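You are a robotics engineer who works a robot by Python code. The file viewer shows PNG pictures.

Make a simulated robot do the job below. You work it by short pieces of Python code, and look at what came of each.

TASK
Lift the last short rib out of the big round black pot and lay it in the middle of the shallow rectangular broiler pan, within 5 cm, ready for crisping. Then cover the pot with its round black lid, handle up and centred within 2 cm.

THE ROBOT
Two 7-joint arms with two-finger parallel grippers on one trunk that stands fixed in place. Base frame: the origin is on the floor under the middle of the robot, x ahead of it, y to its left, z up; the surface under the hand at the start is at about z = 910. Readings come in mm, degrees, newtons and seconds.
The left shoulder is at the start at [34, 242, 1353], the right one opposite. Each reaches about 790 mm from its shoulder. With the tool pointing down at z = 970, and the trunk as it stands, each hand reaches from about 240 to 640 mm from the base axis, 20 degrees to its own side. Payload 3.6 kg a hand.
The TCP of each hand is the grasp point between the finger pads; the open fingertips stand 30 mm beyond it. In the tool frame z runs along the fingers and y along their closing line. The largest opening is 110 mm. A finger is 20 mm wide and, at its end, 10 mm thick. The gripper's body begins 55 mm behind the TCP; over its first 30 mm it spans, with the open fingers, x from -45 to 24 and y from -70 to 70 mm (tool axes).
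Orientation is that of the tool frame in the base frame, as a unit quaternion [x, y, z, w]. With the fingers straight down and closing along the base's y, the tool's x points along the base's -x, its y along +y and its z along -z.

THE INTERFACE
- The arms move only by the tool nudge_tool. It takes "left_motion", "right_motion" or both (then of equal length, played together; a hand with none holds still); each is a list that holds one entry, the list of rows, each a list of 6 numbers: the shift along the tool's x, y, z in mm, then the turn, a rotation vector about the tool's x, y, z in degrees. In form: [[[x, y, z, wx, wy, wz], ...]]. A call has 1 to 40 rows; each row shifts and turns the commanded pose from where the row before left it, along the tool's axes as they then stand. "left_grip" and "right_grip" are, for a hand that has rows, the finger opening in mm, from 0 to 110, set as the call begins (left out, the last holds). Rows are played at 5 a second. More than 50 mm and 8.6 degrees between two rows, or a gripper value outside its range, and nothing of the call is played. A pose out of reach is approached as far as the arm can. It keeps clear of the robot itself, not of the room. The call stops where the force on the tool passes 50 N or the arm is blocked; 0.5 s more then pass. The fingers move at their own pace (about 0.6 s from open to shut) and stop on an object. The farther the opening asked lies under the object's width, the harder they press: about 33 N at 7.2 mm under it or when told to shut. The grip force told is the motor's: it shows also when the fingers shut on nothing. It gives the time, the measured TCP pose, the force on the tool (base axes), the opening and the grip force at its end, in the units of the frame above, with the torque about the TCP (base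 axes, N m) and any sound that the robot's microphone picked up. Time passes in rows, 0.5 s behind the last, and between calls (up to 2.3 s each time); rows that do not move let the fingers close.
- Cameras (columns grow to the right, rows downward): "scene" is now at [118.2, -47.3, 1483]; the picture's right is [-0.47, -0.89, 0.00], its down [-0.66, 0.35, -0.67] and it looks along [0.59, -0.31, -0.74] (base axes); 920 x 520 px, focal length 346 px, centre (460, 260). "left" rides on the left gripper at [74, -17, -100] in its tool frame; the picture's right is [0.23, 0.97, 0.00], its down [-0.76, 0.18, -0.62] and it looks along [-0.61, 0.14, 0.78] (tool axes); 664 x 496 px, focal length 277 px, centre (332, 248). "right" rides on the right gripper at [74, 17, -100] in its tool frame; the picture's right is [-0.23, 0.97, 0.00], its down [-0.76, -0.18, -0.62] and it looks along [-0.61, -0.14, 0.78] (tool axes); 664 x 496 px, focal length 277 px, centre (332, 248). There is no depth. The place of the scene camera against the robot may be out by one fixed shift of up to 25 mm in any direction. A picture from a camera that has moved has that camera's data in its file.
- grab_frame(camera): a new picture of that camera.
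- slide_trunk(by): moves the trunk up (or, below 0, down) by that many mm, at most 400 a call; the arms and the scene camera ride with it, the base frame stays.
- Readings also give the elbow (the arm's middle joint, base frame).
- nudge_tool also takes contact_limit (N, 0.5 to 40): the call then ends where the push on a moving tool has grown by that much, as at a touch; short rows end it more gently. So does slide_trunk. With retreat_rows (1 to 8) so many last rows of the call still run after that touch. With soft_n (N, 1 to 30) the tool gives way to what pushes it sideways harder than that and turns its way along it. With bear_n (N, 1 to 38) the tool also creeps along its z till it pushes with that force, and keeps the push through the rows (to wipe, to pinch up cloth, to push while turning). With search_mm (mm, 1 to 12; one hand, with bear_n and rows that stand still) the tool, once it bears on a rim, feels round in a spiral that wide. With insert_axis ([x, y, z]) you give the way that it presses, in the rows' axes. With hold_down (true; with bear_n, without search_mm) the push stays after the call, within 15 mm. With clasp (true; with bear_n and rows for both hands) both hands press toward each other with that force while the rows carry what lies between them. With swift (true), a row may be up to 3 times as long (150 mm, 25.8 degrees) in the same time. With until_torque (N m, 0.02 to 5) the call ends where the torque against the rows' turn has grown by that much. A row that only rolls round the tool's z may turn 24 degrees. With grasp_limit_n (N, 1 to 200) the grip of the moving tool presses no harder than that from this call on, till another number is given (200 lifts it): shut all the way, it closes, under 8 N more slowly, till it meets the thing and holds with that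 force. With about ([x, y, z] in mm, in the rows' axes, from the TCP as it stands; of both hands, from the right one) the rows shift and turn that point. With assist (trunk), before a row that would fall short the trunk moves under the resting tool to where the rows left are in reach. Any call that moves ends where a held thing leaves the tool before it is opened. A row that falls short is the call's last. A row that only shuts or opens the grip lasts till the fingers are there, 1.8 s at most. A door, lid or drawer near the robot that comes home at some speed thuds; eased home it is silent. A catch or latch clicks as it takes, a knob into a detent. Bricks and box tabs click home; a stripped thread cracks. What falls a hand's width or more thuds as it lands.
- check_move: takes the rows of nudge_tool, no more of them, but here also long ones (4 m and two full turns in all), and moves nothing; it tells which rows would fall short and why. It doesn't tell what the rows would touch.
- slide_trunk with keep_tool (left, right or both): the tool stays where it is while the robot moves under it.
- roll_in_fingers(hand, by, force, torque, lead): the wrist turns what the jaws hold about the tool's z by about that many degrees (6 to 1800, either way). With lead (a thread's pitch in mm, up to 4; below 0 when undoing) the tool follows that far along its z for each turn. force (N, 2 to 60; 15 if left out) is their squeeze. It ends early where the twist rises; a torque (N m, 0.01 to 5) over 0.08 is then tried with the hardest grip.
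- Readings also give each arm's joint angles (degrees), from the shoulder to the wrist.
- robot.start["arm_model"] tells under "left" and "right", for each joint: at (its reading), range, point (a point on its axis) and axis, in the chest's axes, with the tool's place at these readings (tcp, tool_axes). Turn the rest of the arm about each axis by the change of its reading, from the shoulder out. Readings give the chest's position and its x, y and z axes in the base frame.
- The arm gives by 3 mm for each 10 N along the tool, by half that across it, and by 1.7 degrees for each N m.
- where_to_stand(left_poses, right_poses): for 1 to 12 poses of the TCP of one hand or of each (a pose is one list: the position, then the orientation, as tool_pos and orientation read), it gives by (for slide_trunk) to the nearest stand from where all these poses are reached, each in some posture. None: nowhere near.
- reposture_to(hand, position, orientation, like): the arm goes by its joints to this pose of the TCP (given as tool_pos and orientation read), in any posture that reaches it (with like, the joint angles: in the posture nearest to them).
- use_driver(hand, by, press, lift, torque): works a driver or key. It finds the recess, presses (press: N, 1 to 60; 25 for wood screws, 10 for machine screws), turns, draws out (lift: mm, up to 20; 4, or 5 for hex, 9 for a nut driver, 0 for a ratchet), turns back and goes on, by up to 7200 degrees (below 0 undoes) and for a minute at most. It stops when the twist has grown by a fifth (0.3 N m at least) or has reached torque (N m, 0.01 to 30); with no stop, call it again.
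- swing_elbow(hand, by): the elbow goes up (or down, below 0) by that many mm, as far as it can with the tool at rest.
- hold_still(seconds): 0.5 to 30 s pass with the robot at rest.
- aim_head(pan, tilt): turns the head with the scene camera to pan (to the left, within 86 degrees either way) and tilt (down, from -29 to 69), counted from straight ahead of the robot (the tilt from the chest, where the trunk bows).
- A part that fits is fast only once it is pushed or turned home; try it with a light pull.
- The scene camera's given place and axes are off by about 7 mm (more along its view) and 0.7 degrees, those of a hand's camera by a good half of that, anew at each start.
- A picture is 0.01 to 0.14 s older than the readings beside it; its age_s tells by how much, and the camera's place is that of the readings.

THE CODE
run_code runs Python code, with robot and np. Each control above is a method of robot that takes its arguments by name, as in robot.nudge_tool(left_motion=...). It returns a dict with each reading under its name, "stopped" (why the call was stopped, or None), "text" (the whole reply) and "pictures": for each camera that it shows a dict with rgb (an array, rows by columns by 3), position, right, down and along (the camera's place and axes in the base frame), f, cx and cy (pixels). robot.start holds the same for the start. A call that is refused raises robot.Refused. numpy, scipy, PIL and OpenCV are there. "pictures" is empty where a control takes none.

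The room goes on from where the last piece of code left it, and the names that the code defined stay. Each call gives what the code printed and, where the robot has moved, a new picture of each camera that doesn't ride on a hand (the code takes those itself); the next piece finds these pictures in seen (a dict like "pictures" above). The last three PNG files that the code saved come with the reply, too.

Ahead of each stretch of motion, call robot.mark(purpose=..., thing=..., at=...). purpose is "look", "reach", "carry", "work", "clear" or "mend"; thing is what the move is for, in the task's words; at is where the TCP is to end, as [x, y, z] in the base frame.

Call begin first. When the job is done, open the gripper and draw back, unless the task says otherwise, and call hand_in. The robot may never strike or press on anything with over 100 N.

Request:
begin()

```text
The code runs in /workdir/runs/start0.
time_s: 0.0
left_tool_pos: [403.7, -78.5, 1424.3]
left_orientation: [0.0, 1.0, 0.0, 0.001]
left_ft_force: [0.2, 0.6, 0.1]
left_ft_torque: [0.01, 0.03, -0.01]
left_opening: 110.0
left_grip_force: 0.1
left_joint angles: [131.7, -8.1, -97.3, 57.3, -94.2, 125.2, -157.3]
left_elbow: [275.3, 169.0, 1542.2]
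right_tool_pos: [270.2, -358.5, 1341.2]
right_orientation: [0.0, 1.0, 0.0, 0.0]
right_ft_force: [-0.3, 0.4, 0.4]
right_ft_torque: [0.0, 0.01, 0.02]
right_opening: 110.0
right_grip_force: 0.0
right_joint angles: [17.7, 137.8, -2.6, 127.5, 163.9, -90.2, 49.8]
right_elbow: [1.3, -450.4, 1584.2]
trunk travel left (down, up): [-467.0, 296.0]
chest position: [14.4, -1.1, 1353.1]
chest axes: [[0.9992, 0.0, -0.04], [0.0, 1.0, 0.0002], [0.04, -0.0002, 0.9992]]
head pan, tilt: [-27.7, 48.1]
at 0 s; pictures: scene
```

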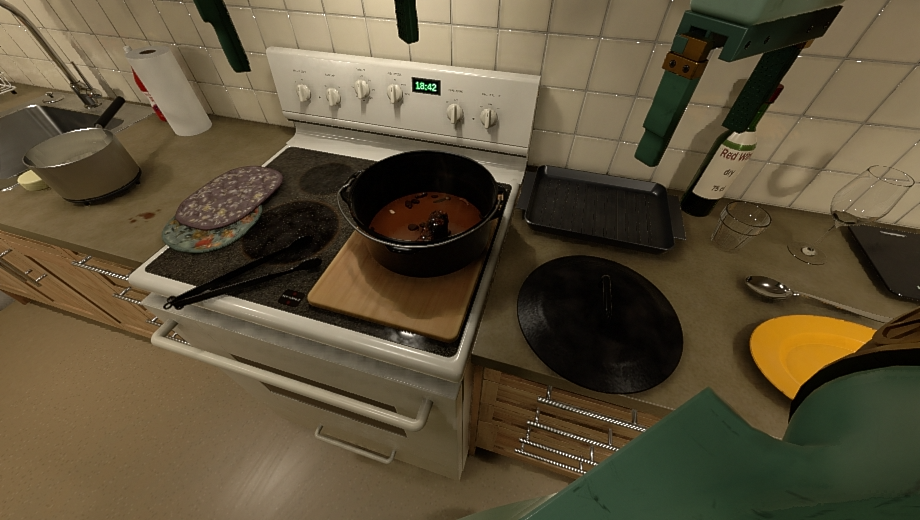

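```python
from PIL import Image
import json
print(robot.start.keys())
print(robot.start['text'])
print(robot.start['arm_model'])
def save(p,name,scale=1,crop=None):
    im=Image.fromarray(p['rgb'] if isinstance(p,dict) else p)
    if crop: im=im.crop(crop)
    if scale!=1: im=im.resize((int(im.width*scale),int(im.height*scale)),Image.LANCZOS)
    im.save(name)
P0={}
for c in ['scene','left','right']:
    r=robot.grab_frame(camera=c)
    P0[c]=r['pictures'][c]
    print(c,{k:v for k,v in P0[c].items() if k!='rgb'})
save(P0['scene'],'s.png',3,(300,120,720,420))
save(P0['left'],'l.png',2)
save(P0['right'],'r.png',2)
```

```text
dict_keys(['stopped', 'text', 'time_s', 'left_tool_pos', 'left_orientation', 'left_ft_force', 'left_ft_torque', 'left_opening', 'left_grip_force', 'left_joint angles', 'left_elbow', 'right_tool_pos', 'right_orientation', 'right_ft_force', 'right_ft_torque', 'right_opening', 'right_grip_force', 'right_joint angles', 'right_elbow', 'trunk travel left (down, up)', 'chest position', 'chest axes', 'head pan, tilt', 'pictures', 'arm_model'])
time_s: 0.0
left_tool_pos: [403.7, -78.5, 1424.3]
left_orientation: [0.0, 1.0, 0.0, 0.001]
left_ft_force: [0.2, 0.6, 0.1]
left_ft_torque: [0.01, 0.03, -0.01]
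left_opening: 110.0
left_grip_force: 0.1
left_joint angles: [131.7, -8.1, -97.3, 57.3, -94.2, 125.2, -157.3]
left_elbow: [275.3, 169.0, 1542.2]
right_tool_pos: [270.2, -358.5, 1341.2]
right_orientation: [0.0, 1.0, 0.0, 0.0]
right_ft_force: [-0.3, 0.4, 0.4]
right_ft_torque: [0.0, 0.01, 0.02]
right_opening: 110.0
right_grip_force: 0.0
right_joint angles: [17.7, 137.8, -2.6, 127.5, 163.9, -90.2, 49.8]
right_elbow: [1.3, -450.4, 1584.2]
trunk travel left (down, up): [-467.0, 296.0]
chest position: [14.4, -1.1, 1353.1]
chest axes: [[0.9992, 0.0, -0.04], [0.0, 1.0, 0.0002], [0.04, -0.0002, 0.9992]]
head pan, tilt: [-27.7, 48.1]
{'left': {'at': [131.66, -8.1, -97.27, 57.33, -94.16, 125.21, -157.27], 'range': [[-66.0, 170.0], [-23.0, 147.0], [-147.0, 147.0], [2.0, 144.0], [-164.0, 164.0], [-164.0, 164.0], [-172.0, 172.0]], 'point': [[19.6, 174.0, 0.2], [19.6, 242.0, 0.2], [88.8, 228.8, 61.8], [249.7, 169.4, 200.1], [303.4, 98.3, 237.5], [378.2, -78.5, 276.2], [380.4, -78.5, 221.2]], 'axis': [[0.0, -1.0, 0.0002], [-0.6649, 0.0002, 0.7469], [-0.7395, 0.1407, -0.6583], [0.6729, 0.1251, -0.7291], [-0.3821, 0.9027, -0.1978], [0.3137, 0.7992, 0.5128], [-0.0396, 0.0003, 0.9992]], 'slides': [False, False, False, False, False, False, False], 'tcp': [385.7, -78.6, 86.4], 'tool_axes': [[-0.9992, -0.001, -0.0396], [-0.001, 1.0, -0.0003], [0.0396, -0.0003, -0.9992]]}, 'right': {'at': [17.72, 137.84, -2.59, 127.49, 163.86, -90.23, 49.84], 'range': [[-66.0, 170.0], [-23.0, 147.0], [-147.0, 147.0], [2.0, 144.0], [-164.0, 164.0], [-164.0, 164.0], [-172.0, 172.0]], 'point': [[19.6, -173.4, 0.3], [19.6, -241.4, 0.3], [-1.6, -304.2, 66.4], [-22.9, -451.8, 228.6], [71.9, -432.7, 230.4], [248.1, -357.9, 189.0], [250.3, -357.9, 134.1]], 'axis': [[0.0, -1.0, 0.0002], [-0.9525, -0.0001, -0.3047], [-0.2258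, -0.6711, 0.7061], [-0.1613, 0.7406, 0.6523], [0.8997, 0.3819, -0.2112], [0.6818, -0.5581, -0.473], [0.0402, -0.0002, -0.9992]], 'slides': [False, False, False, False, False, False, False], 'tcp': [255.7, -357.9, -0.8], 'tool_axes': [[-0.9992, -0.0007, -0.0402], [-0.0007, 1.0, -0.0003], [0.0402, -0.0002, -0.9992]]}}
scene {'position': array([ 118.2,  -47.3, 1483. ]), 'right': array([-0.4656, -0.885 ,  0.    ]), 'down': array([-0.6585,  0.3465, -0.6681]), 'along': array([ 0.5912, -0.311 , -0.7441]), 'f': 346.2, 'cx': 460.0, 'cy': 260.0, 'age_s': 0.044}
left {'position': array([ 330.3,  -95.6, 1523.9]), 'right': array([-2.268e-01,  9.739e-01,  4.000e-04]), 'down': array([0.7619, 0.1772, 0.6229]), 'along': array([ 0.6067,  0.1415, -0.7823]), 'f': 277.2, 'cx': 332.0, 'cy': 248.0, 'age_s': 0.034}
right {'position': array([ 196. , -341.4, 1442.9]), 'right': array([ 0.2247,  0.9744, -0.0016]), 'down': array([ 0.7624, -0.1747,  0.6231]), 'along': array([ 0.6068, -0.1413, -0.7822]), 'f': 277.2, 'cx': 332.0, 'cy': 248.0, 'age_s': 0.036}
at 0 s; pictures: s.png, l.png, r.png
```

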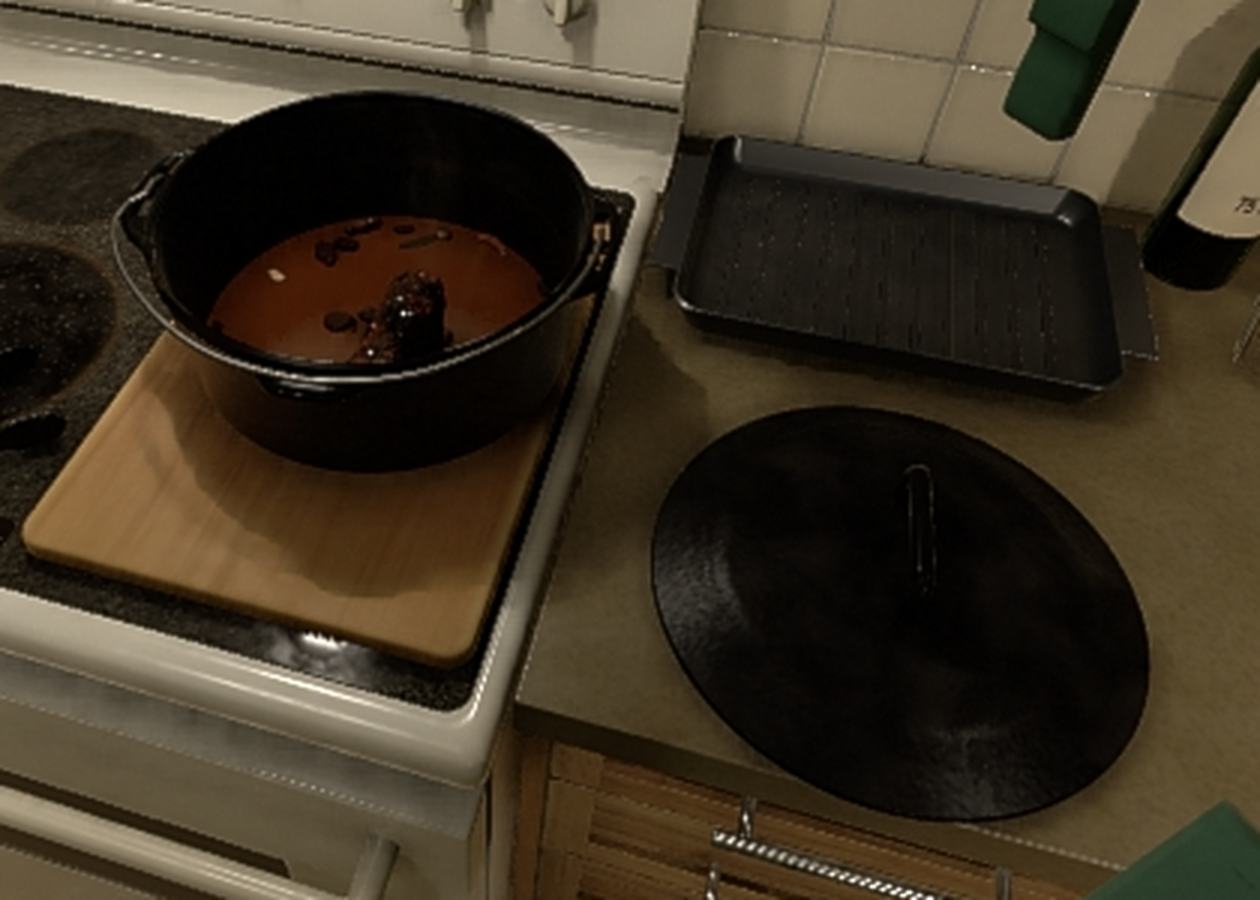

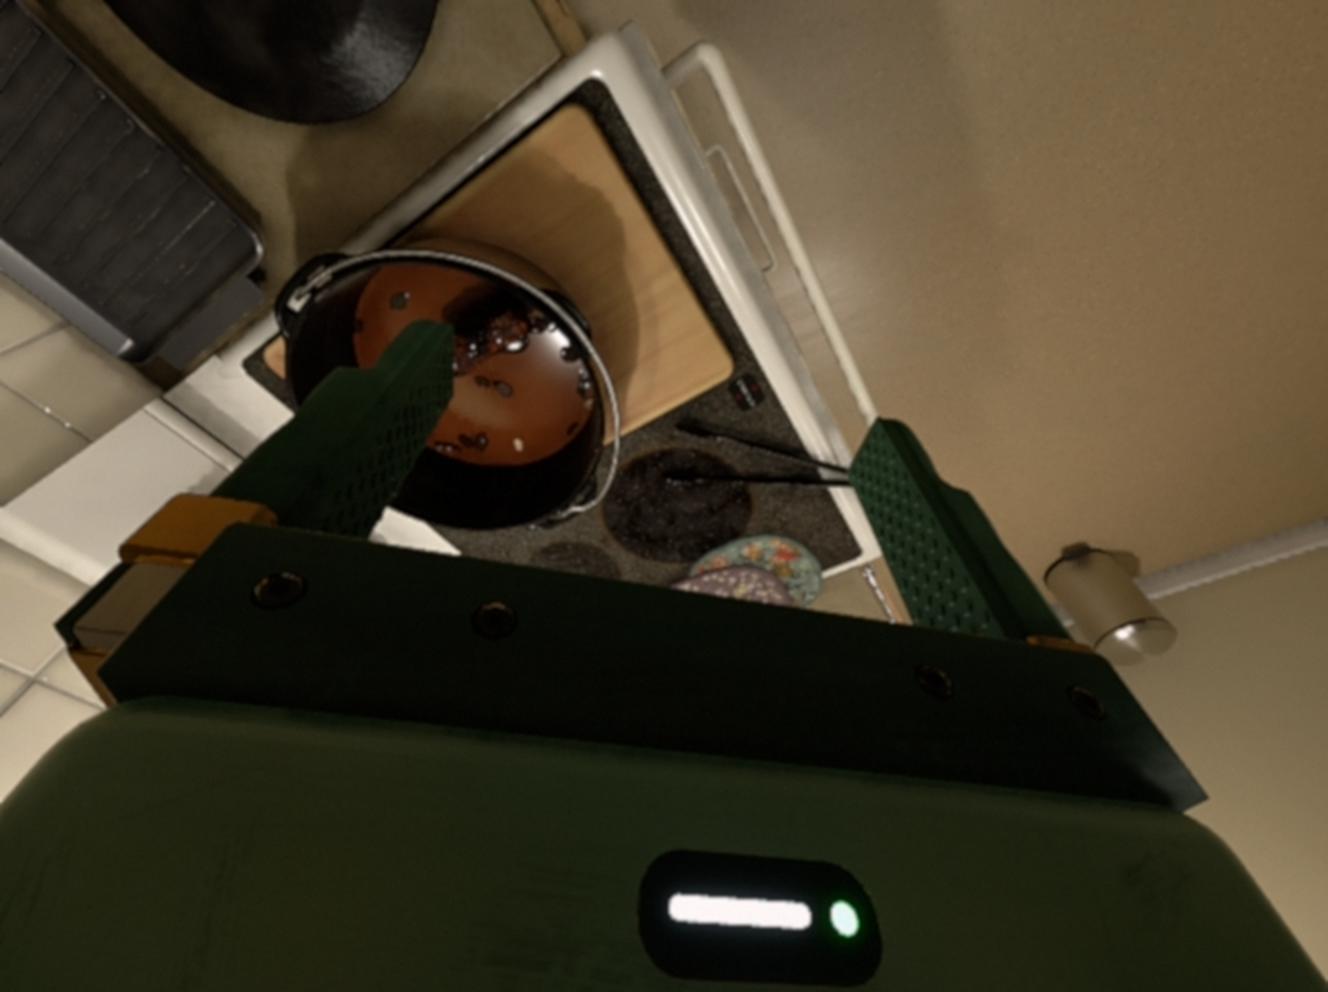

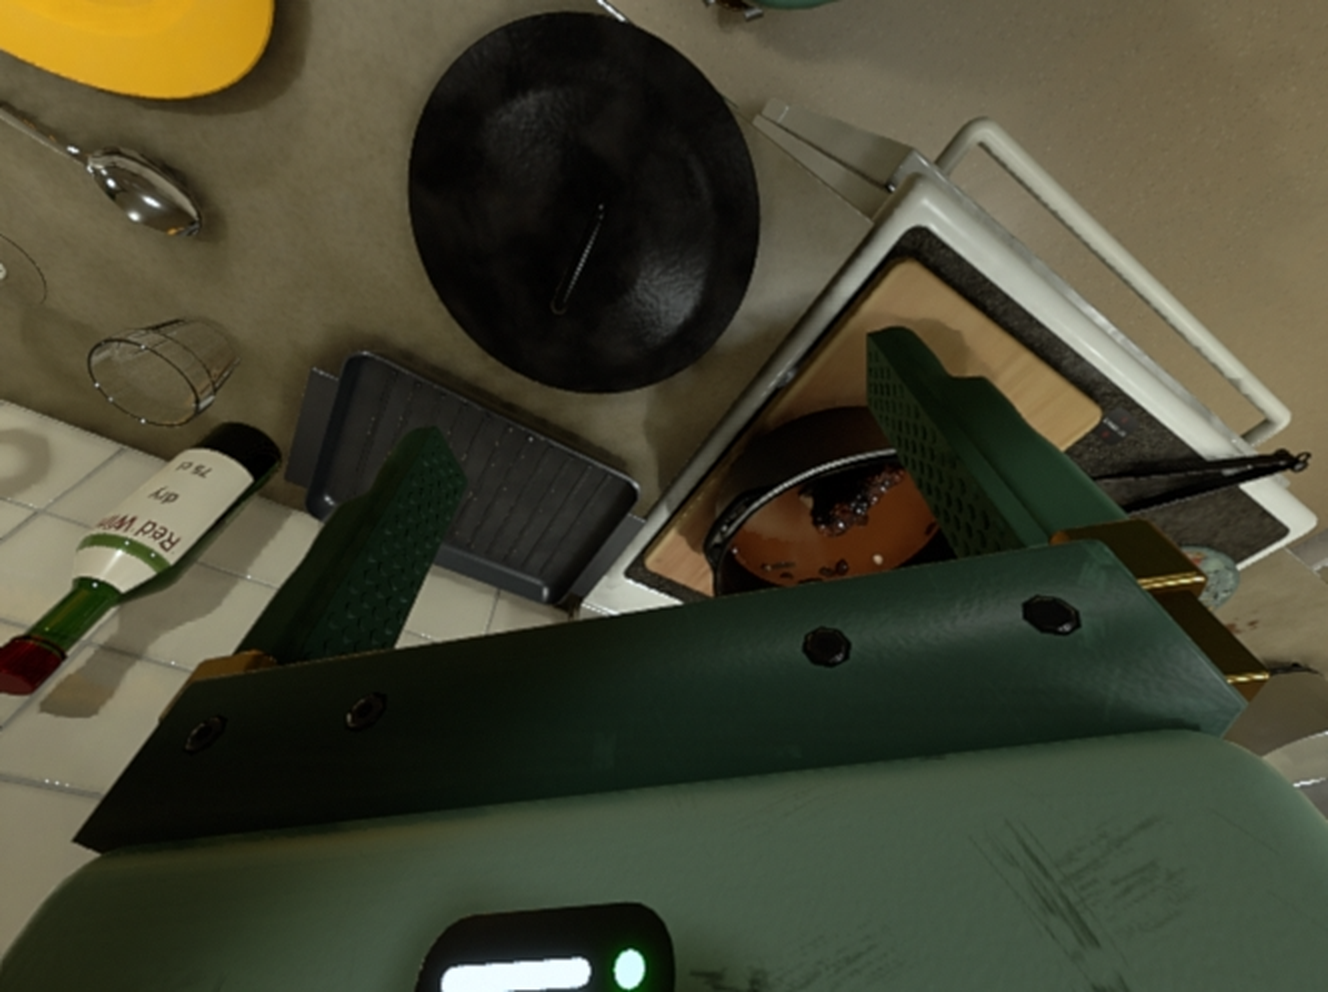

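```python
import cv2
from scipy.spatial.transform import Rotation as R
from scipy.optimize import least_squares
def grab(c,n=4):
    ps=[robot.grab_frame(camera=c)['pictures'][c] for i in range(n)]
    p=dict(ps[0]); p['f32']=np.mean([q['rgb'].astype(float) for q in ps],0); p['rgb']=p['f32'].round().astype(np.uint8)
    for k in ['position','right','down','along']: p[k]=np.mean([np.array(q[k]) for q in ps],0)
    return p
def ray(p,u,v):
    d=np.array(p['along'])+(u-p['cx'])/p['f']*np.array(p['right'])+(v-p['cy'])/p['f']*np.array(p['down'])
    return np.array(p['position']),d/np.linalg.norm(d)
def onz(p,u,v,z):
    o,d=ray(p,u,v); return o+d*(z-o[2])/d[2]
def proj(p,X):
    X=np.atleast_2d(X)-p['position']
    z=X@p['along']
    return np.stack([p['cx']+p['f']*(X@p['right'])/z,p['cy']+p['f']*(X@p['down'])/z],1)
def tri(obs):
    A=np.zeros((3,3));b=np.zeros(3)
    for p,u,v in obs:
        o,d=ray(p,u,v); M=np.eye(3)-np.outer(d,d); A+=M;b+=M@o
    X=np.linalg.solve(A,b)
    return X,[np.round(proj(p,X)[0]-[u,v],1) for p,u,v in obs]
def view(p,name,crop,scale,gamma=1.0,curves=[],pts=[],grid=20):
    im=p.get('f32',p['rgb']).astype(np.float32)
    im=255*(im/255)**gamma
    x0,y0,x1,y1=crop
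    im=cv2.resize(im[y0:y1,x0:x1],None,fx=scale,fy=scale,interpolation=cv2.INTER_CUBIC).clip(0,255).astype(np.uint8).copy()
    if grid:
        for x in range((x0//grid+1)*grid,x1,grid):
            X=int((x-x0)*scale); cv2.line(im,(X,0),(X,8),(0,255,255),1); cv2.putText(im,str(x),(X-12,20),0,0.4,(0,255,255),1)
            for y in range((y0//grid+1)*grid,y1,grid):
                cv2.circle(im,(X,int((y-y0)*scale)),1,(0,255,255),-1)
        for y in range((y0//grid+1)*grid,y1,grid):
            Y=int((y-y0)*scale); cv2.line(im,(0,Y),(8,Y),(0,255,255),1); cv2.putText(im,str(y),(10,Y+4),0,0.4,(0,255,255),1)
    cols=[(0,255,0),(255,0,255),(80,160,255),(255,255,0),(255,60,60)]
    for i,c in enumerate(curves):
        q=(proj(p,c)-[x0,y0])*scale
        cv2.polylines(im,[(q*16).round().astype(np.int32)],False,cols[i%5],1,cv2.LINE_AA,4)
    for i,c in enumerate(pts):
        q=(proj(p,c)[0]-[x0,y0])*scale
        cv2.drawMarker(im,(int(q[0]),int(q[1])),cols[i%5],cv2.MARKER_CROSS,12,1)
    Image.fromarray(im).save(name)
S0=grab('scene',6);L0=grab('left',6);R0=grab('right',6)
view(S0,'s.png',(290,135,700,405),3.4,0.55)
view(L0,'l.png',(0,0,400,290),3.4,0.55)
view(R0,'r.png',(130,0,570,320),3.2,0.55)
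```

```text
at 0 s; pictures: s.png, l.png, r.png
```

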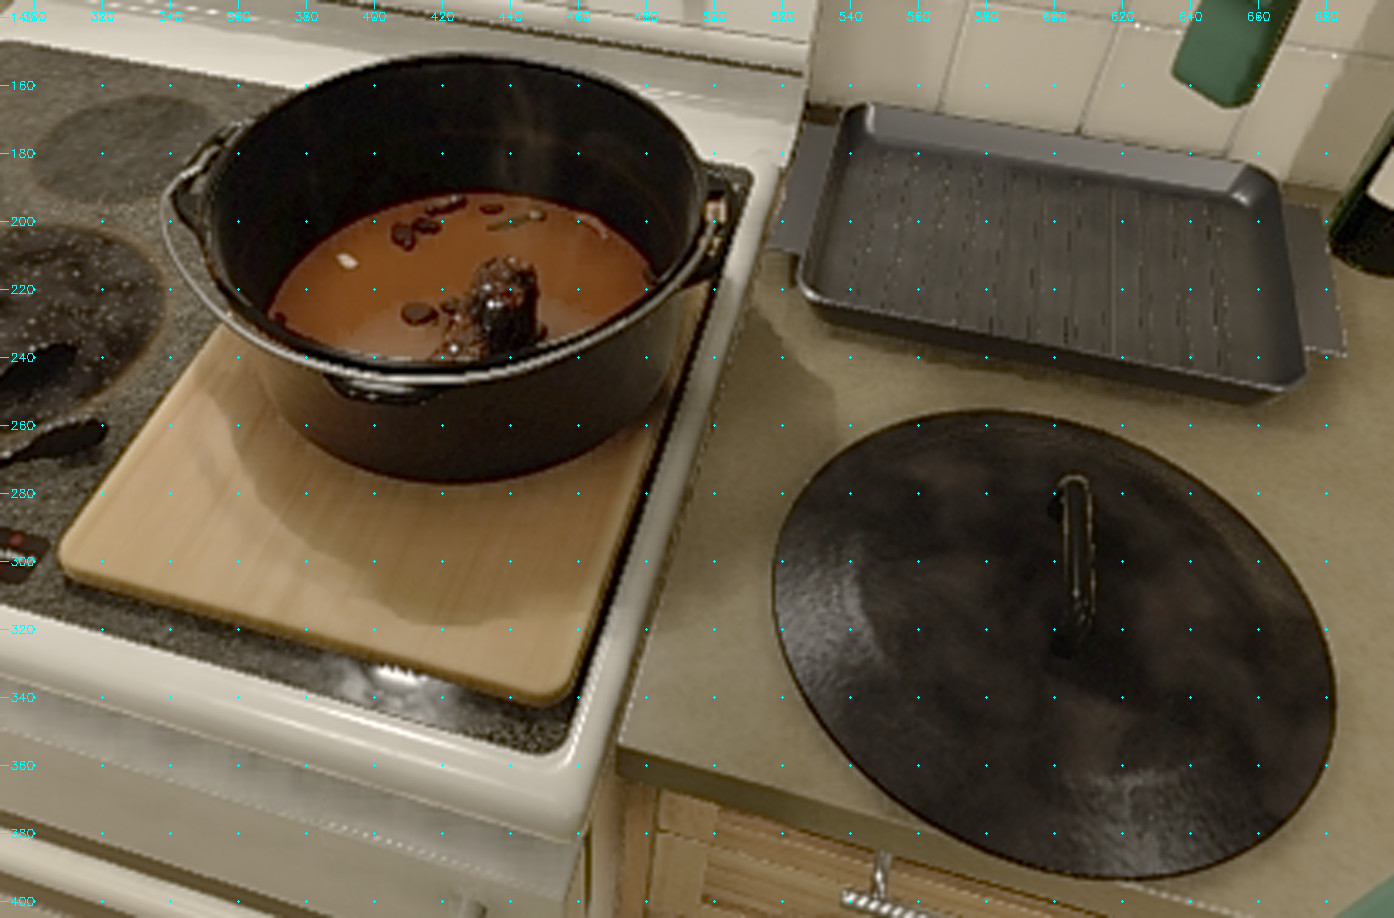

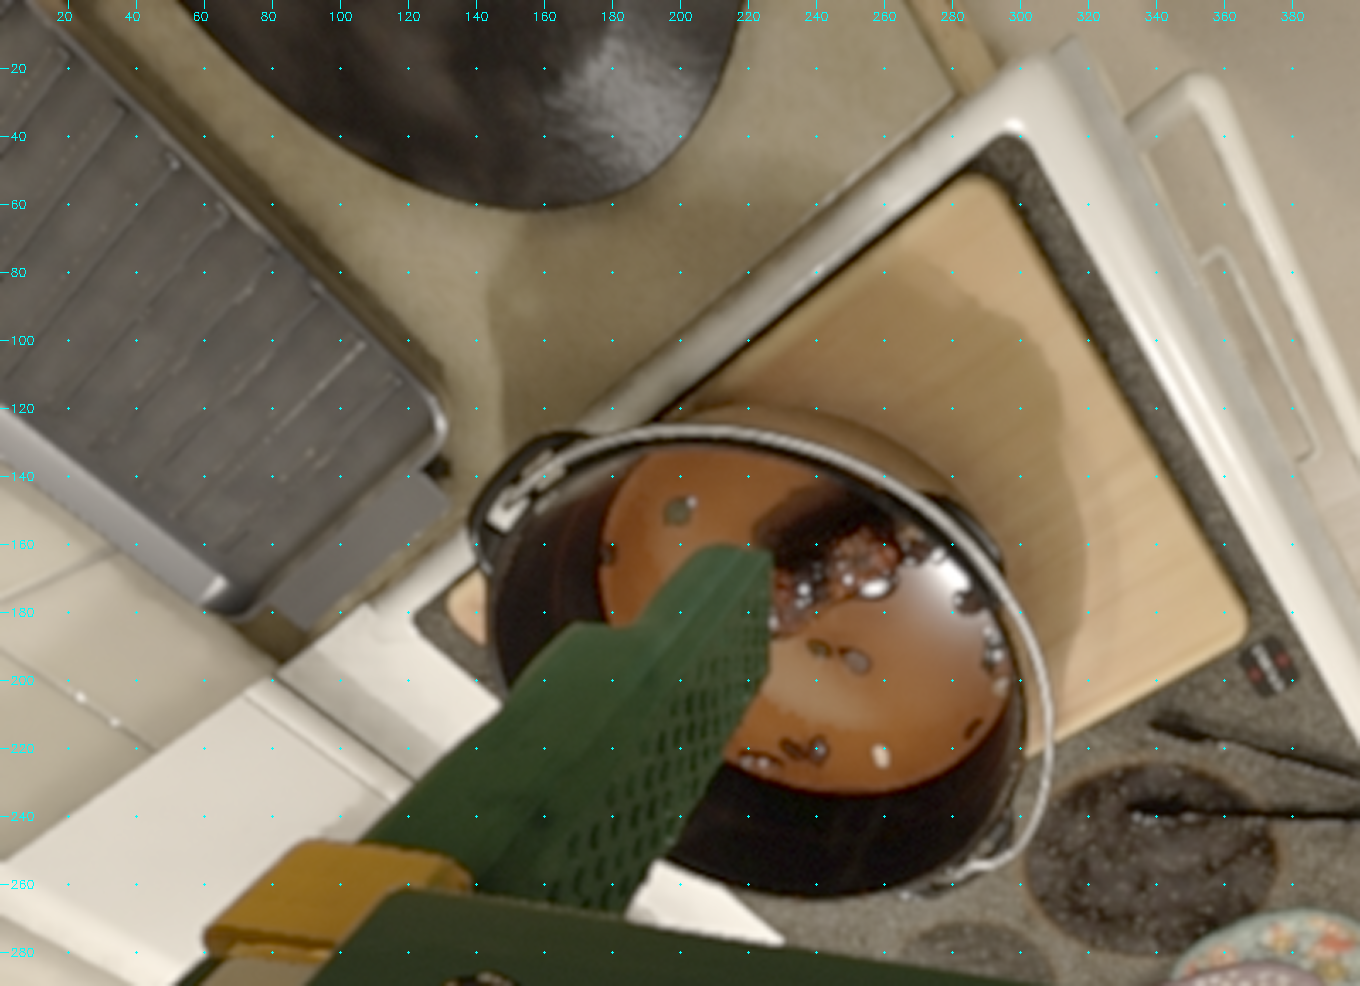

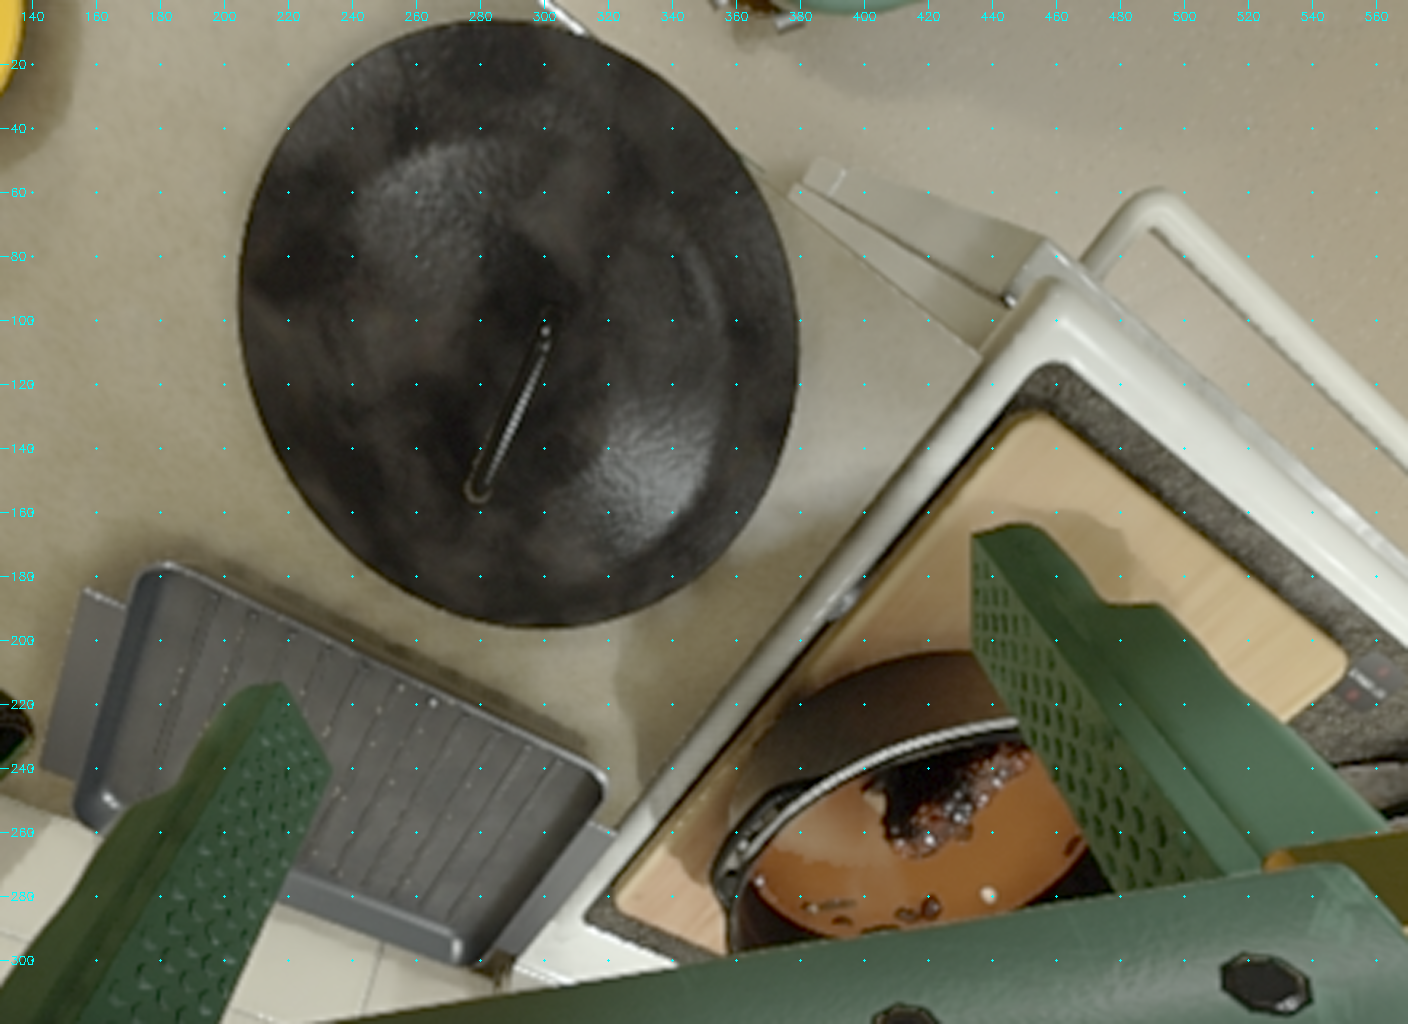

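```python
s=lambda x,y:(S0,290+x/3.4,135+y/3.4)
l=lambda x,y:(L0,x/3.4,y/3.4)
r_=lambda x,y:(R0,130+x/3.2,y/3.2)
feats={'garlic':[s(347,261),l(881,756),r_(988,895)],
'boardNL':[s(60,556),l(1246,632),r_(1346,665)],
'boardNR':[s(556,692),l(980,173),r_(1036,413)],
'tabNL':[s(769,247),l(449,505),r_(616,835)],
'tabNR':[s(1345,353),r_(84,590)],
'glassNR':[s(552,748),l(1012,134),r_(1055,364)],
'glassFR':[s(750,172),l(414,618),r_(585,915)],
'panFL':[s(852,103),l(232,615),r_(465,966)],
'panNL':[s(800,295),l(444,425),r_(606,785)],
'panNR':[s(1298,387),r_(155,566)],
'panFR':[s(1265,167),r_(80,820)],
'handleFar':[s(1074,480),r_(478,497)],
}
for k,o in feats.items():
    X,e=tri(o); print(k,X.round(1),e)
    if len(o)==3:
        X,e=tri(o[1:]); print('   hands',X.round(1),e)
def circ(c,r,n=120):
    t=np.linspace(0,2*np.pi,n); return np.stack([c[0]+r*np.cos(t),c[1]+r*np.sin(t),np.full(n,c[2])],1)
def fitcirc(obs,x0,fixz=None):
    def f(x):
        z=x[2] if fixz is None else fixz
        return [np.linalg.norm(onz(p,u,v,z)[:2]-x[:2])-x[3] for p,u,v in obs]
    q=least_squares(f,x0); return q.x.round(1),np.round(q.fun,1)
lidS=[s(772,590),s(800,495),s(880,430),s(985,409),s(1100,430),s(1230,505),s(1315,615),s(1336,710),s(1300,810),s(1220,865),s(1120,880),s(1000,857),s(880,783),s(800,685)]
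lidR=[r_(239,300),r_(280,150),r_(380,55),r_(510,20),r_(650,68),r_(760,190),r_(799,350),r_(760,505),r_(660,600),r_(540,628),r_(400,590),r_(290,480)]
lidL=[l(185,5),l(270,95),l(400,180),l(530,211),l(650,180),l(715,100),l(740,10)]
print('lid all',fitcirc(lidS+lidR+lidL,[300,-480,915,150]))
print('lid hands',fitcirc(lidR+lidL,[300,-480,915,150]))
for o in (lidS,lidR,lidL): print(fitcirc(o,[300,-480,915,150],915))
potS=[s(206,215),s(240,135),s(330,78),s(460,53),s(580,75),s(670,130),s(708,205),s(670,285),s(580,345),s(450,372),s(330,358),s(240,300)]
potL=[l(490,610),l(497,680),l(670,862),l(760,893),l(840,898),l(930,875),l(1000,805),l(1027,720),l(1005,610),l(920,510),l(800,450),l(680,438),l(560,480)]
print('pot',fitcirc(potS+potL,[550,-220,1050,150]))
sauceS=[s(270,310),s(320,240),s(400,203),s(500,193),s(590,212),s(650,265)]
sauceL=[l(600,560),l(615,490),l(730,765),l(800,790),l(880,792),l(960,760),l(1003,705),l(610,620)]
print('sauce',fitcirc(sauceS+sauceL,[550,-220,950,130]))
```

```text
garlic [ 734.9 -191.5  956.7] [array([-1. ,  3.1]), array([-3.2,  0.2]), array([1.5, 1.3])]
   hands [ 748.9 -188.4  936.6] [array([-0.6,  0.6]), array([ 0.3, -0.7])]
boardNL [585.5  35.  946.6] [array([-2.4,  3.7]), array([-3.8, -0.9]), array([2.2, 2.3])]
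   hands [598.8  50.2 919. ] [array([-0.3,  0.3]), array([ 0.3, -0.4])]
boardNR [ 377.7 -168.7  953.6] [array([-1.5,  4.7]), array([-5.3, -1. ]), array([2.4, 2.7])]
   hands [ 380.4 -163.5  928. ] [array([-0.5,  0.7]), array([ 0.3, -0.7])]
tabNL [ 614.9 -457.9  952.9] [array([-0.1,  3.5]), array([-3.8,  0.4]), array([1.6, 1.6])]
   hands [ 623.6 -463.9  933.2] [array([-0.7,  0.6]), array([ 0.3, -0.7])]
tabNR [ 348.  -702.4  977. ] [array([3. , 1.7]), array([2.7, 2.8])]
glassNR [ 358.9 -156.2  940.3] [array([-1.7,  4.3]), array([-4.8, -1.4]), array([2. , 2.6])]
   hands [ 360.9 -150.7  916.4] [array([-0.3,  0.5]), array([ 0.2, -0.5])]
glassFR [ 711.4 -508.8  934.5] [array([0.1, 3.8]), array([-3.7,  0.7]), array([1.6, 1.9])]
   hands [ 723.9 -517.4  912. ] [array([-0.6,  0.5]), array([ 0.2, -0.6])]
panFL [ 727.4 -614.4  953.2] [array([0.6, 4.1]), array([-5.1,  1.7]), array([2.3, 1.1])]
   hands [ 740.3 -627.5  930.4] [array([-1.9,  1.2]), array([ 0.7, -1.6])]
panNL [ 569.2 -453.6  948.3] [array([0.2, 3. ]), array([-3.7,  0.8]), array([1.8, 0.9])]
   hands [ 575.1 -458.8  931.7] [array([-1.1,  1. ]), array([ 0.5, -1.2])]
panNR [ 344.6 -658.5  972.2] [array([2.4, 1.5]), array([2.1, 2.5])]
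panFR [ 503.6 -814.4  974.3] [array([2.6, 2.2]), array([2.2, 3. ])]
handleFar [ 337.5 -458.8 1005.5] [array([2.2, 1.9]), array([1.6, 2.8])]
lid all (array([ 305.7, -428.1,  946.6,  144.6]), array([  0.6,   2.2,   4.7,   7. ,   6.2,   3.2,  -0.1,  -2.2,  -3.7,
        -4.5,  -4.9,  -4.2,  -4.7,  -2.5,   5. ,   4.8,   3.4,   3.9,
         1.3,  -1.8,  -6. ,  -7.7,  -8.7,  -7.3,  -1.2,   2.6, -11.8,
        -7.6,  -2.9,   2.6,  10.2,  12.5,  11.6]))
lid hands (array([ 306.7, -437.8,  907.3,  153.6]), array([ 1.6, -0.5, -2. , -0.1, -0.3, -0.1, -0.4,  1.3,  1.3,  1.3,  3.9,
        3.2, -4. , -2.6, -2.9, -2.5,  1.2,  1.6,  0. ]))
(array([ 321.8, -453.8,  929.8,  153.4]), array([ 0.4, -0.8, -0.4,  1.2,  0.8, -0.3, -0.8, -0.7,  0. ,  0.5,  0.6,
        1.1, -0.8, -0.6]))
(array([ 306.5, -437.6,  915. ,  152.3]), array([ 0.3, -0.8, -1.6,  0.6,  0.6,  0.7, -0.3,  0.4, -0.7, -1.3,  1.1,
        0.9]))
(array([ 306.6, -430.9, 1042.4,  150.2]), array([-0.1,  0.8, -0.4, -1.3,  1.2,  0.9, -1. ]))
pot (array([ 620.8, -228.9, 1086.1,  138.3]), array([-9.2, -3.7,  1.1,  5.1,  1.2,  1.8,  6.3,  4.6,  3.8,  1.7, -0.7,
       -7.5, -6.6, -3.8, -1.3,  1. ,  2.2,  3.6,  1.1,  3.2,  5.8,  3.5,
       -1. , -5.1, -7.3]))
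sauce (array([ 627.4, -231.1,  987.1,  124.2]), array([-7.3, -3.9, -2.4,  1.1,  7.5,  5.8, -4.7, -1.9, -0. ,  0.8,  1.7,
        4.2,  5. , -5.8]))
at 0 s; pictures: none, as the robot has not moved
```

```python
def tipboxes(pos,quat,op=110,z=30):
    Rm=R.from_quat(quat).as_matrix(); out=[]
    for sg in (1,-1):
        a=op/2;b=a+10
        pts=np.array([[-10,sg*a,z],[10,sg*a,z],[10,sg*b,z],[-10,sg*b,z],[-10,sg*a,z],[-10,sg*a,z-30],[10,sg*a,z-30],[10,sg*a,z]])
        out.append(pts@Rm.T+pos)
    return out
st=robot.start
tl=tipboxes(np.array(st['left_tool_pos']),st['left_orientation']); tr=tipboxes(np.array(st['right_tool_pos']),st['right_orientation'])
view(S0,'a.png',(180,0,450,100),5,0.55,tl)
view(S0,'b.png',(600,70,800,190),6,0.55,tr)
view(R0,'c.png',(150,140,520,300),3.6,0.55,tr)
view(L0,'d.png',(150,140,520,300),3.6,0.55,tl)
def stack(names,out):
    ims=[Image.open(n) for n in names]; W=max(i.width for i in ims); H=sum(i.height for i in ims)
    o=Image.new('RGB',(W,H)); y=0
    for i in ims: o.paste(i,(0,y)); y+=i.height
    o.save(out)
stack(['a.png','b.png'],'ab.png'); stack(['c.png','d.png'],'cd.png')
import os
for n in 'abcd': os.remove(n+'.png')
```

```text
at 0 s; pictures: ab.png, cd.png
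```

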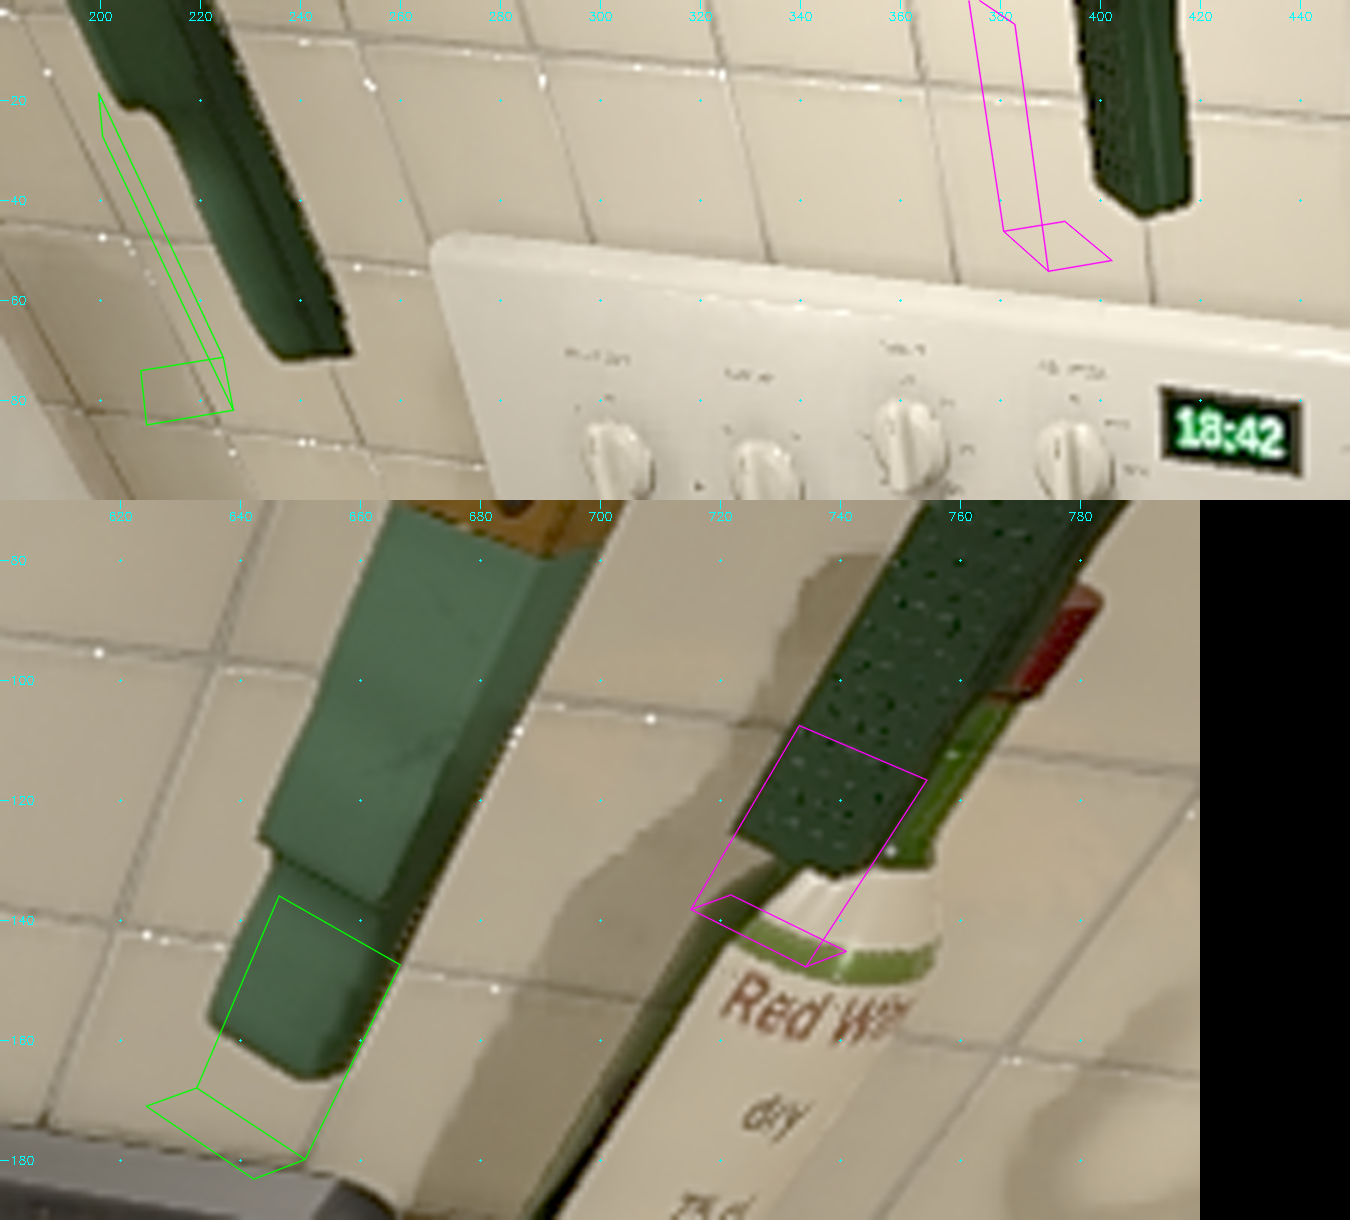

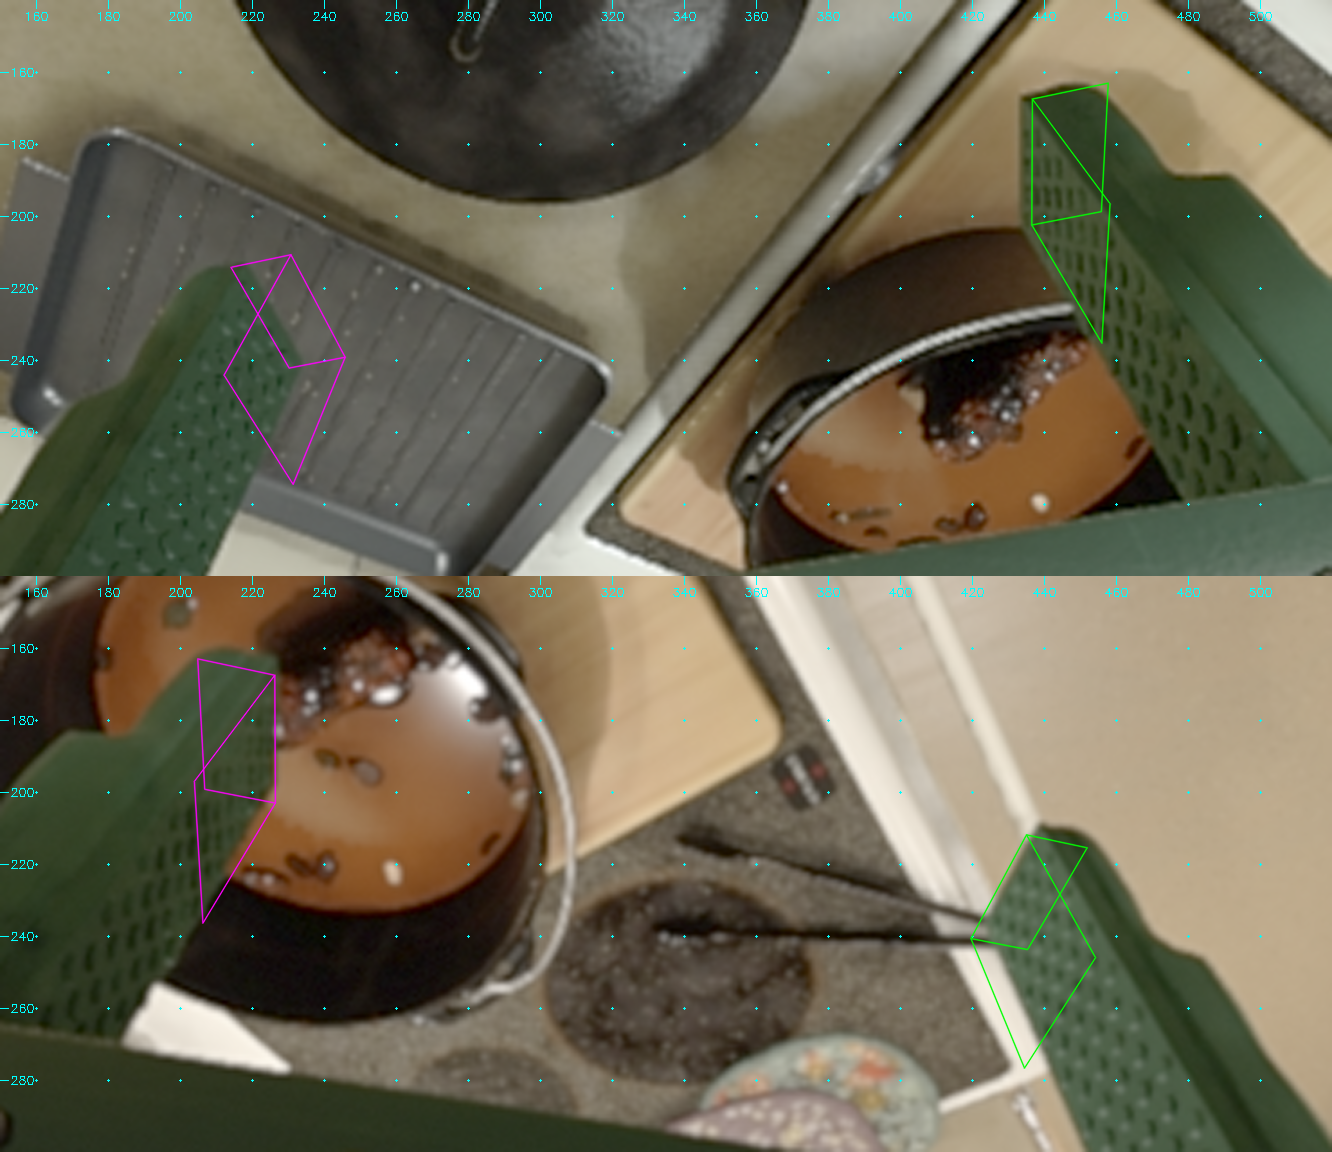

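```python
S0['cam']='scene';L0['cam']='left';R0['cam']='right'
CI={'scene':0,'left':1,'right':2}
def corr(p,cal):
    c=cal[6*CI[p['cam']]:6*CI[p['cam']]+6]
    M=np.stack([p['right'],p['down'],p['along']],1)
    q=dict(p); q['position']=p['position']+M@c[:3]
    M2=M@R.from_rotvec(np.radians(c[3:])).as_matrix()
    q['right'],q['down'],q['along']=M2.T
    return q
def tp(hand,x,y,z=30,st=st):
    return R.from_quat(st[hand+'_orientation']).apply([x,y,z])+st[hand+'_tool_pos']
known=[(S0,250.6,70.6,'left',10,1,0),(S0,180+1098/5,183/5,'left',-10,-1,0),(S0,180+1143/5,219/5,'left',10,-1,0),
(S0,600+731/6,70+332/6,'right',-10,-1,0),(S0,600+835/6,70+381/6,'right',10,-1,0),(S0,600+205/6,70+521/6,'right',-10,1,9),(S0,600+308/6,70+585/6,'right',10,1,9),
(R0,150+1021/3.6,140+97/3.6,'right',10,1,0),(R0,150+1022/3.6,140+224/3.6,'right',-10,1,0),(R0,150+243/3.6,140+263/3.6,'right',10,-1,0),(R0,150+303/3.6,140+360/3.6,'right',-10,-1,0),
(L0,150+277/3.6,140+(656-576)/3.6,'left',10,-1,0),(L0,150+277/3.6,140+(783-576)/3.6,'left',-10,-1,0),(L0,150+1040/3.6,140+(824-576)/3.6,'left',10,1,0),(L0,150+988/3.6,140+(928-576)/3.6,'left',-10,1,0)]
F={k:v for k,v in feats.items()}
sigF={k:(0.7 if k in('garlic','tabNL','tabNR') else 1.2 if k.startswith(('board','glass')) else 2.5) for k in F}
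C={'lid':(lidS+lidR+lidL,[306,-437,915,152]),'pot':(potS+potL,[630,-230,1060,150]),'sauce':(sauceS+sauceL,[640,-230,950,130])}
def ba(F,sigF,C,known,verbose=True):
    fk=list(F);ck=list(C)
    x0=np.concatenate([np.zeros(18),[55,30],np.concatenate([tri(F[k])[0] for k in fk]),np.concatenate([C[k][1] for k in ck])])
    def res(x,pr=False):
        cal=x[:18]; cache={}
        def cp(p):
            if id(p) not in cache: cache[id(p)]=corr(p,cal)
            return cache[id(p)]
        out=[cal/np.array([14,14,15,.5,.5,.5]+[2.5,2.5,4,.35,.35,.35]*2),[(x[18]-55)/1.0,(x[19]-30)/1.0]]
        for p,u,v,h,tx,sg,ex in known:
            e=(proj(cp(p),tp(h,tx,sg*(x[18]+ex),x[19]))[0]-[u,v]); out.append(e/1.5)
            if pr: print('tip',p['cam'],e.round(1),end='; ')
        for i,k in enumerate(fk):
            X=x[20+3*i:23+3*i]; es=[proj(cp(p),X)[0]-[u,v] for p,u,v in F[k]]
            out+= [e/sigF.get(k,1.0) for e in es]
            if pr: print(k,X.round(1),np.round(es,1).tolist())
        o=20+3*len(fk)
        for i,k in enumerate(ck):
            c=x[o+4*i:o+4*i+4]; es=[]
            for p,u,v in C[k][0]:
                X=onz(cp(p),u,v,c[2]); d=np.linalg.norm(X-p['position'])
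                es.append((np.linalg.norm(X[:2]-c[:2])-c[3])/(d/p['f']*1.2))
            out.append(es)
            if pr: print(k,c.round(1),np.round(es,1).tolist())
        return np.concatenate(out)
    q=least_squares(res,x0,loss='soft_l1')
    if verbose: res(q.x,True); print(q.x[:20].round(2))
    o=20+3*len(fk)
    return q.x[:18],{k:q.x[20+3*i:23+3*i] for i,k in enumerate(fk)},{k:q.x[o+4*i:o+4*i+4] for i,k in enumerate(ck)}
CAL,PT,CC=ba(F,sigF,C,known)
cur=[circ(c[:3],c[3]) for c in CC.values()]
view(corr(S0,CAL),'s.png',(290,135,700,405),3.4,0.55,cur)
view(corr(L0,CAL),'l.png',(0,0,400,290),3.4,0.55,cur)
view(corr(R0,CAL),'r.png',(130,0,570,320),3.2,0.55,cur)
```

```text
tip scene [ 0.3 -0.2]; tip scene [-0.6 -1.1]; tip scene [ 0.1 -0.8]; tip scene [-0.5  0. ]; tip scene [1.  0.8]; tip scene [-0.8  0.5]; tip scene [-0.2  1.2]; tip right [-0.3 -0.5]; tip right [-0.4  0.2]; tip right [ 0.8 -0.9]; tip right [0.5 1.2]; tip left [-0.4  0.1]; tip left [-0.4  0.9]; tip left [ 0.8 -0.4]; tip left [-0.7 -0.4]; garlic [ 752.  -184.4  935.2] [[-0.0, -0.0], [-0.0, 0.0], [0.0, -0.1]]
boardNL [599.2  51.3 923.1] [[-0.1, 0.6], [-0.6, -0.1], [0.3, 0.6]]
boardNR [ 382.5 -160.5  930.8] [[0.9, 0.3], [0.3, 0.3], [0.2, 0.3]]
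tabNL [ 627.1 -459.9  930.9] [[0.3, -0.2], [0.3, -0.0], [-0.1, 0.1]]
tabNR [ 356.7 -729.3  933. ] [[-0.0, -0.0], [-0.0, -0.0]]
glassNR [ 363.1 -147.2  916.8] [[0.6, -0.3], [0.9, 0.1], [-0.1, 0.0]]
glassFR [ 727.1 -512.5  911.2] [[0.2, 0.4], [-0.0, 0.0], [0.1, 0.4]]
panFL [ 744.6 -622.3  928.4] [[0.2, 1.0], [-0.9, 0.9], [0.9, -0.5]]
panNL [ 579.4 -455.4  926.6] [[0.8, -0.8], [0.5, 0.4], [-0.0, -0.8]]
panNR [ 352.2 -679.1  931.2] [[-0.4, -0.4], [-0.2, -0.4]]
panFR [ 519.9 -843.4  934.9] [[0.2, 0.3], [0.1, 0.3]]
handleFar [ 343.8 -462.8  972.4] [[-0.2, -0.2], [-0.1, -0.3]]
lid [ 308.8 -432.5  910.5  152.7] [0.3, -0.1, -0.1, 0.3, 0.1, -0.0, 0.0, 0.2, 0.4, 0.4, 0.2, 0.3, -0.5, -0.3, -0.1, -0.5, -0.9, 0.1, 0.1, 0.1, -0.2, 0.2, -0.2, -0.4, 0.4, 0.2, -0.5, 0.0, -0.1, -0.2, 0.6, 0.4, -0.5]
pot [ 653.5 -233.5 1044.5  150.7] [-1.4, 0.5, 1.0, 1.0, -1.5, -1.6, 0.4, 0.0, 0.3, 0.3, 0.3, -1.6, -0.2, 0.7, 0.2, 0.3, 0.1, 0.0, -1.5, -0.6, 1.2, 1.2, 0.2, -0.7, -0.8]
sauce [ 662.  -237.2  932.2  137.3] [-0.4, 0.4, -0.2, -0.4, 0.9, -0.4, -0.2, 0.7, 0.4, 0.2, -0.2, 0.1, 0.1, -0.7]
[-1.404e+01  1.033e+01 -9.080e+00 -5.500e-01  2.000e-01  4.100e-01
 -2.570e+00  1.650e+00  2.200e-01 -1.700e-01  4.000e-01 -1.000e-02
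  3.650e+00 -8.400e-01  3.740e+00  4.000e-02  1.700e-01  1.200e-01
  5.614e+01  2.993e+01]
at 0 s; pictures: s.png, l.png, r.png
```

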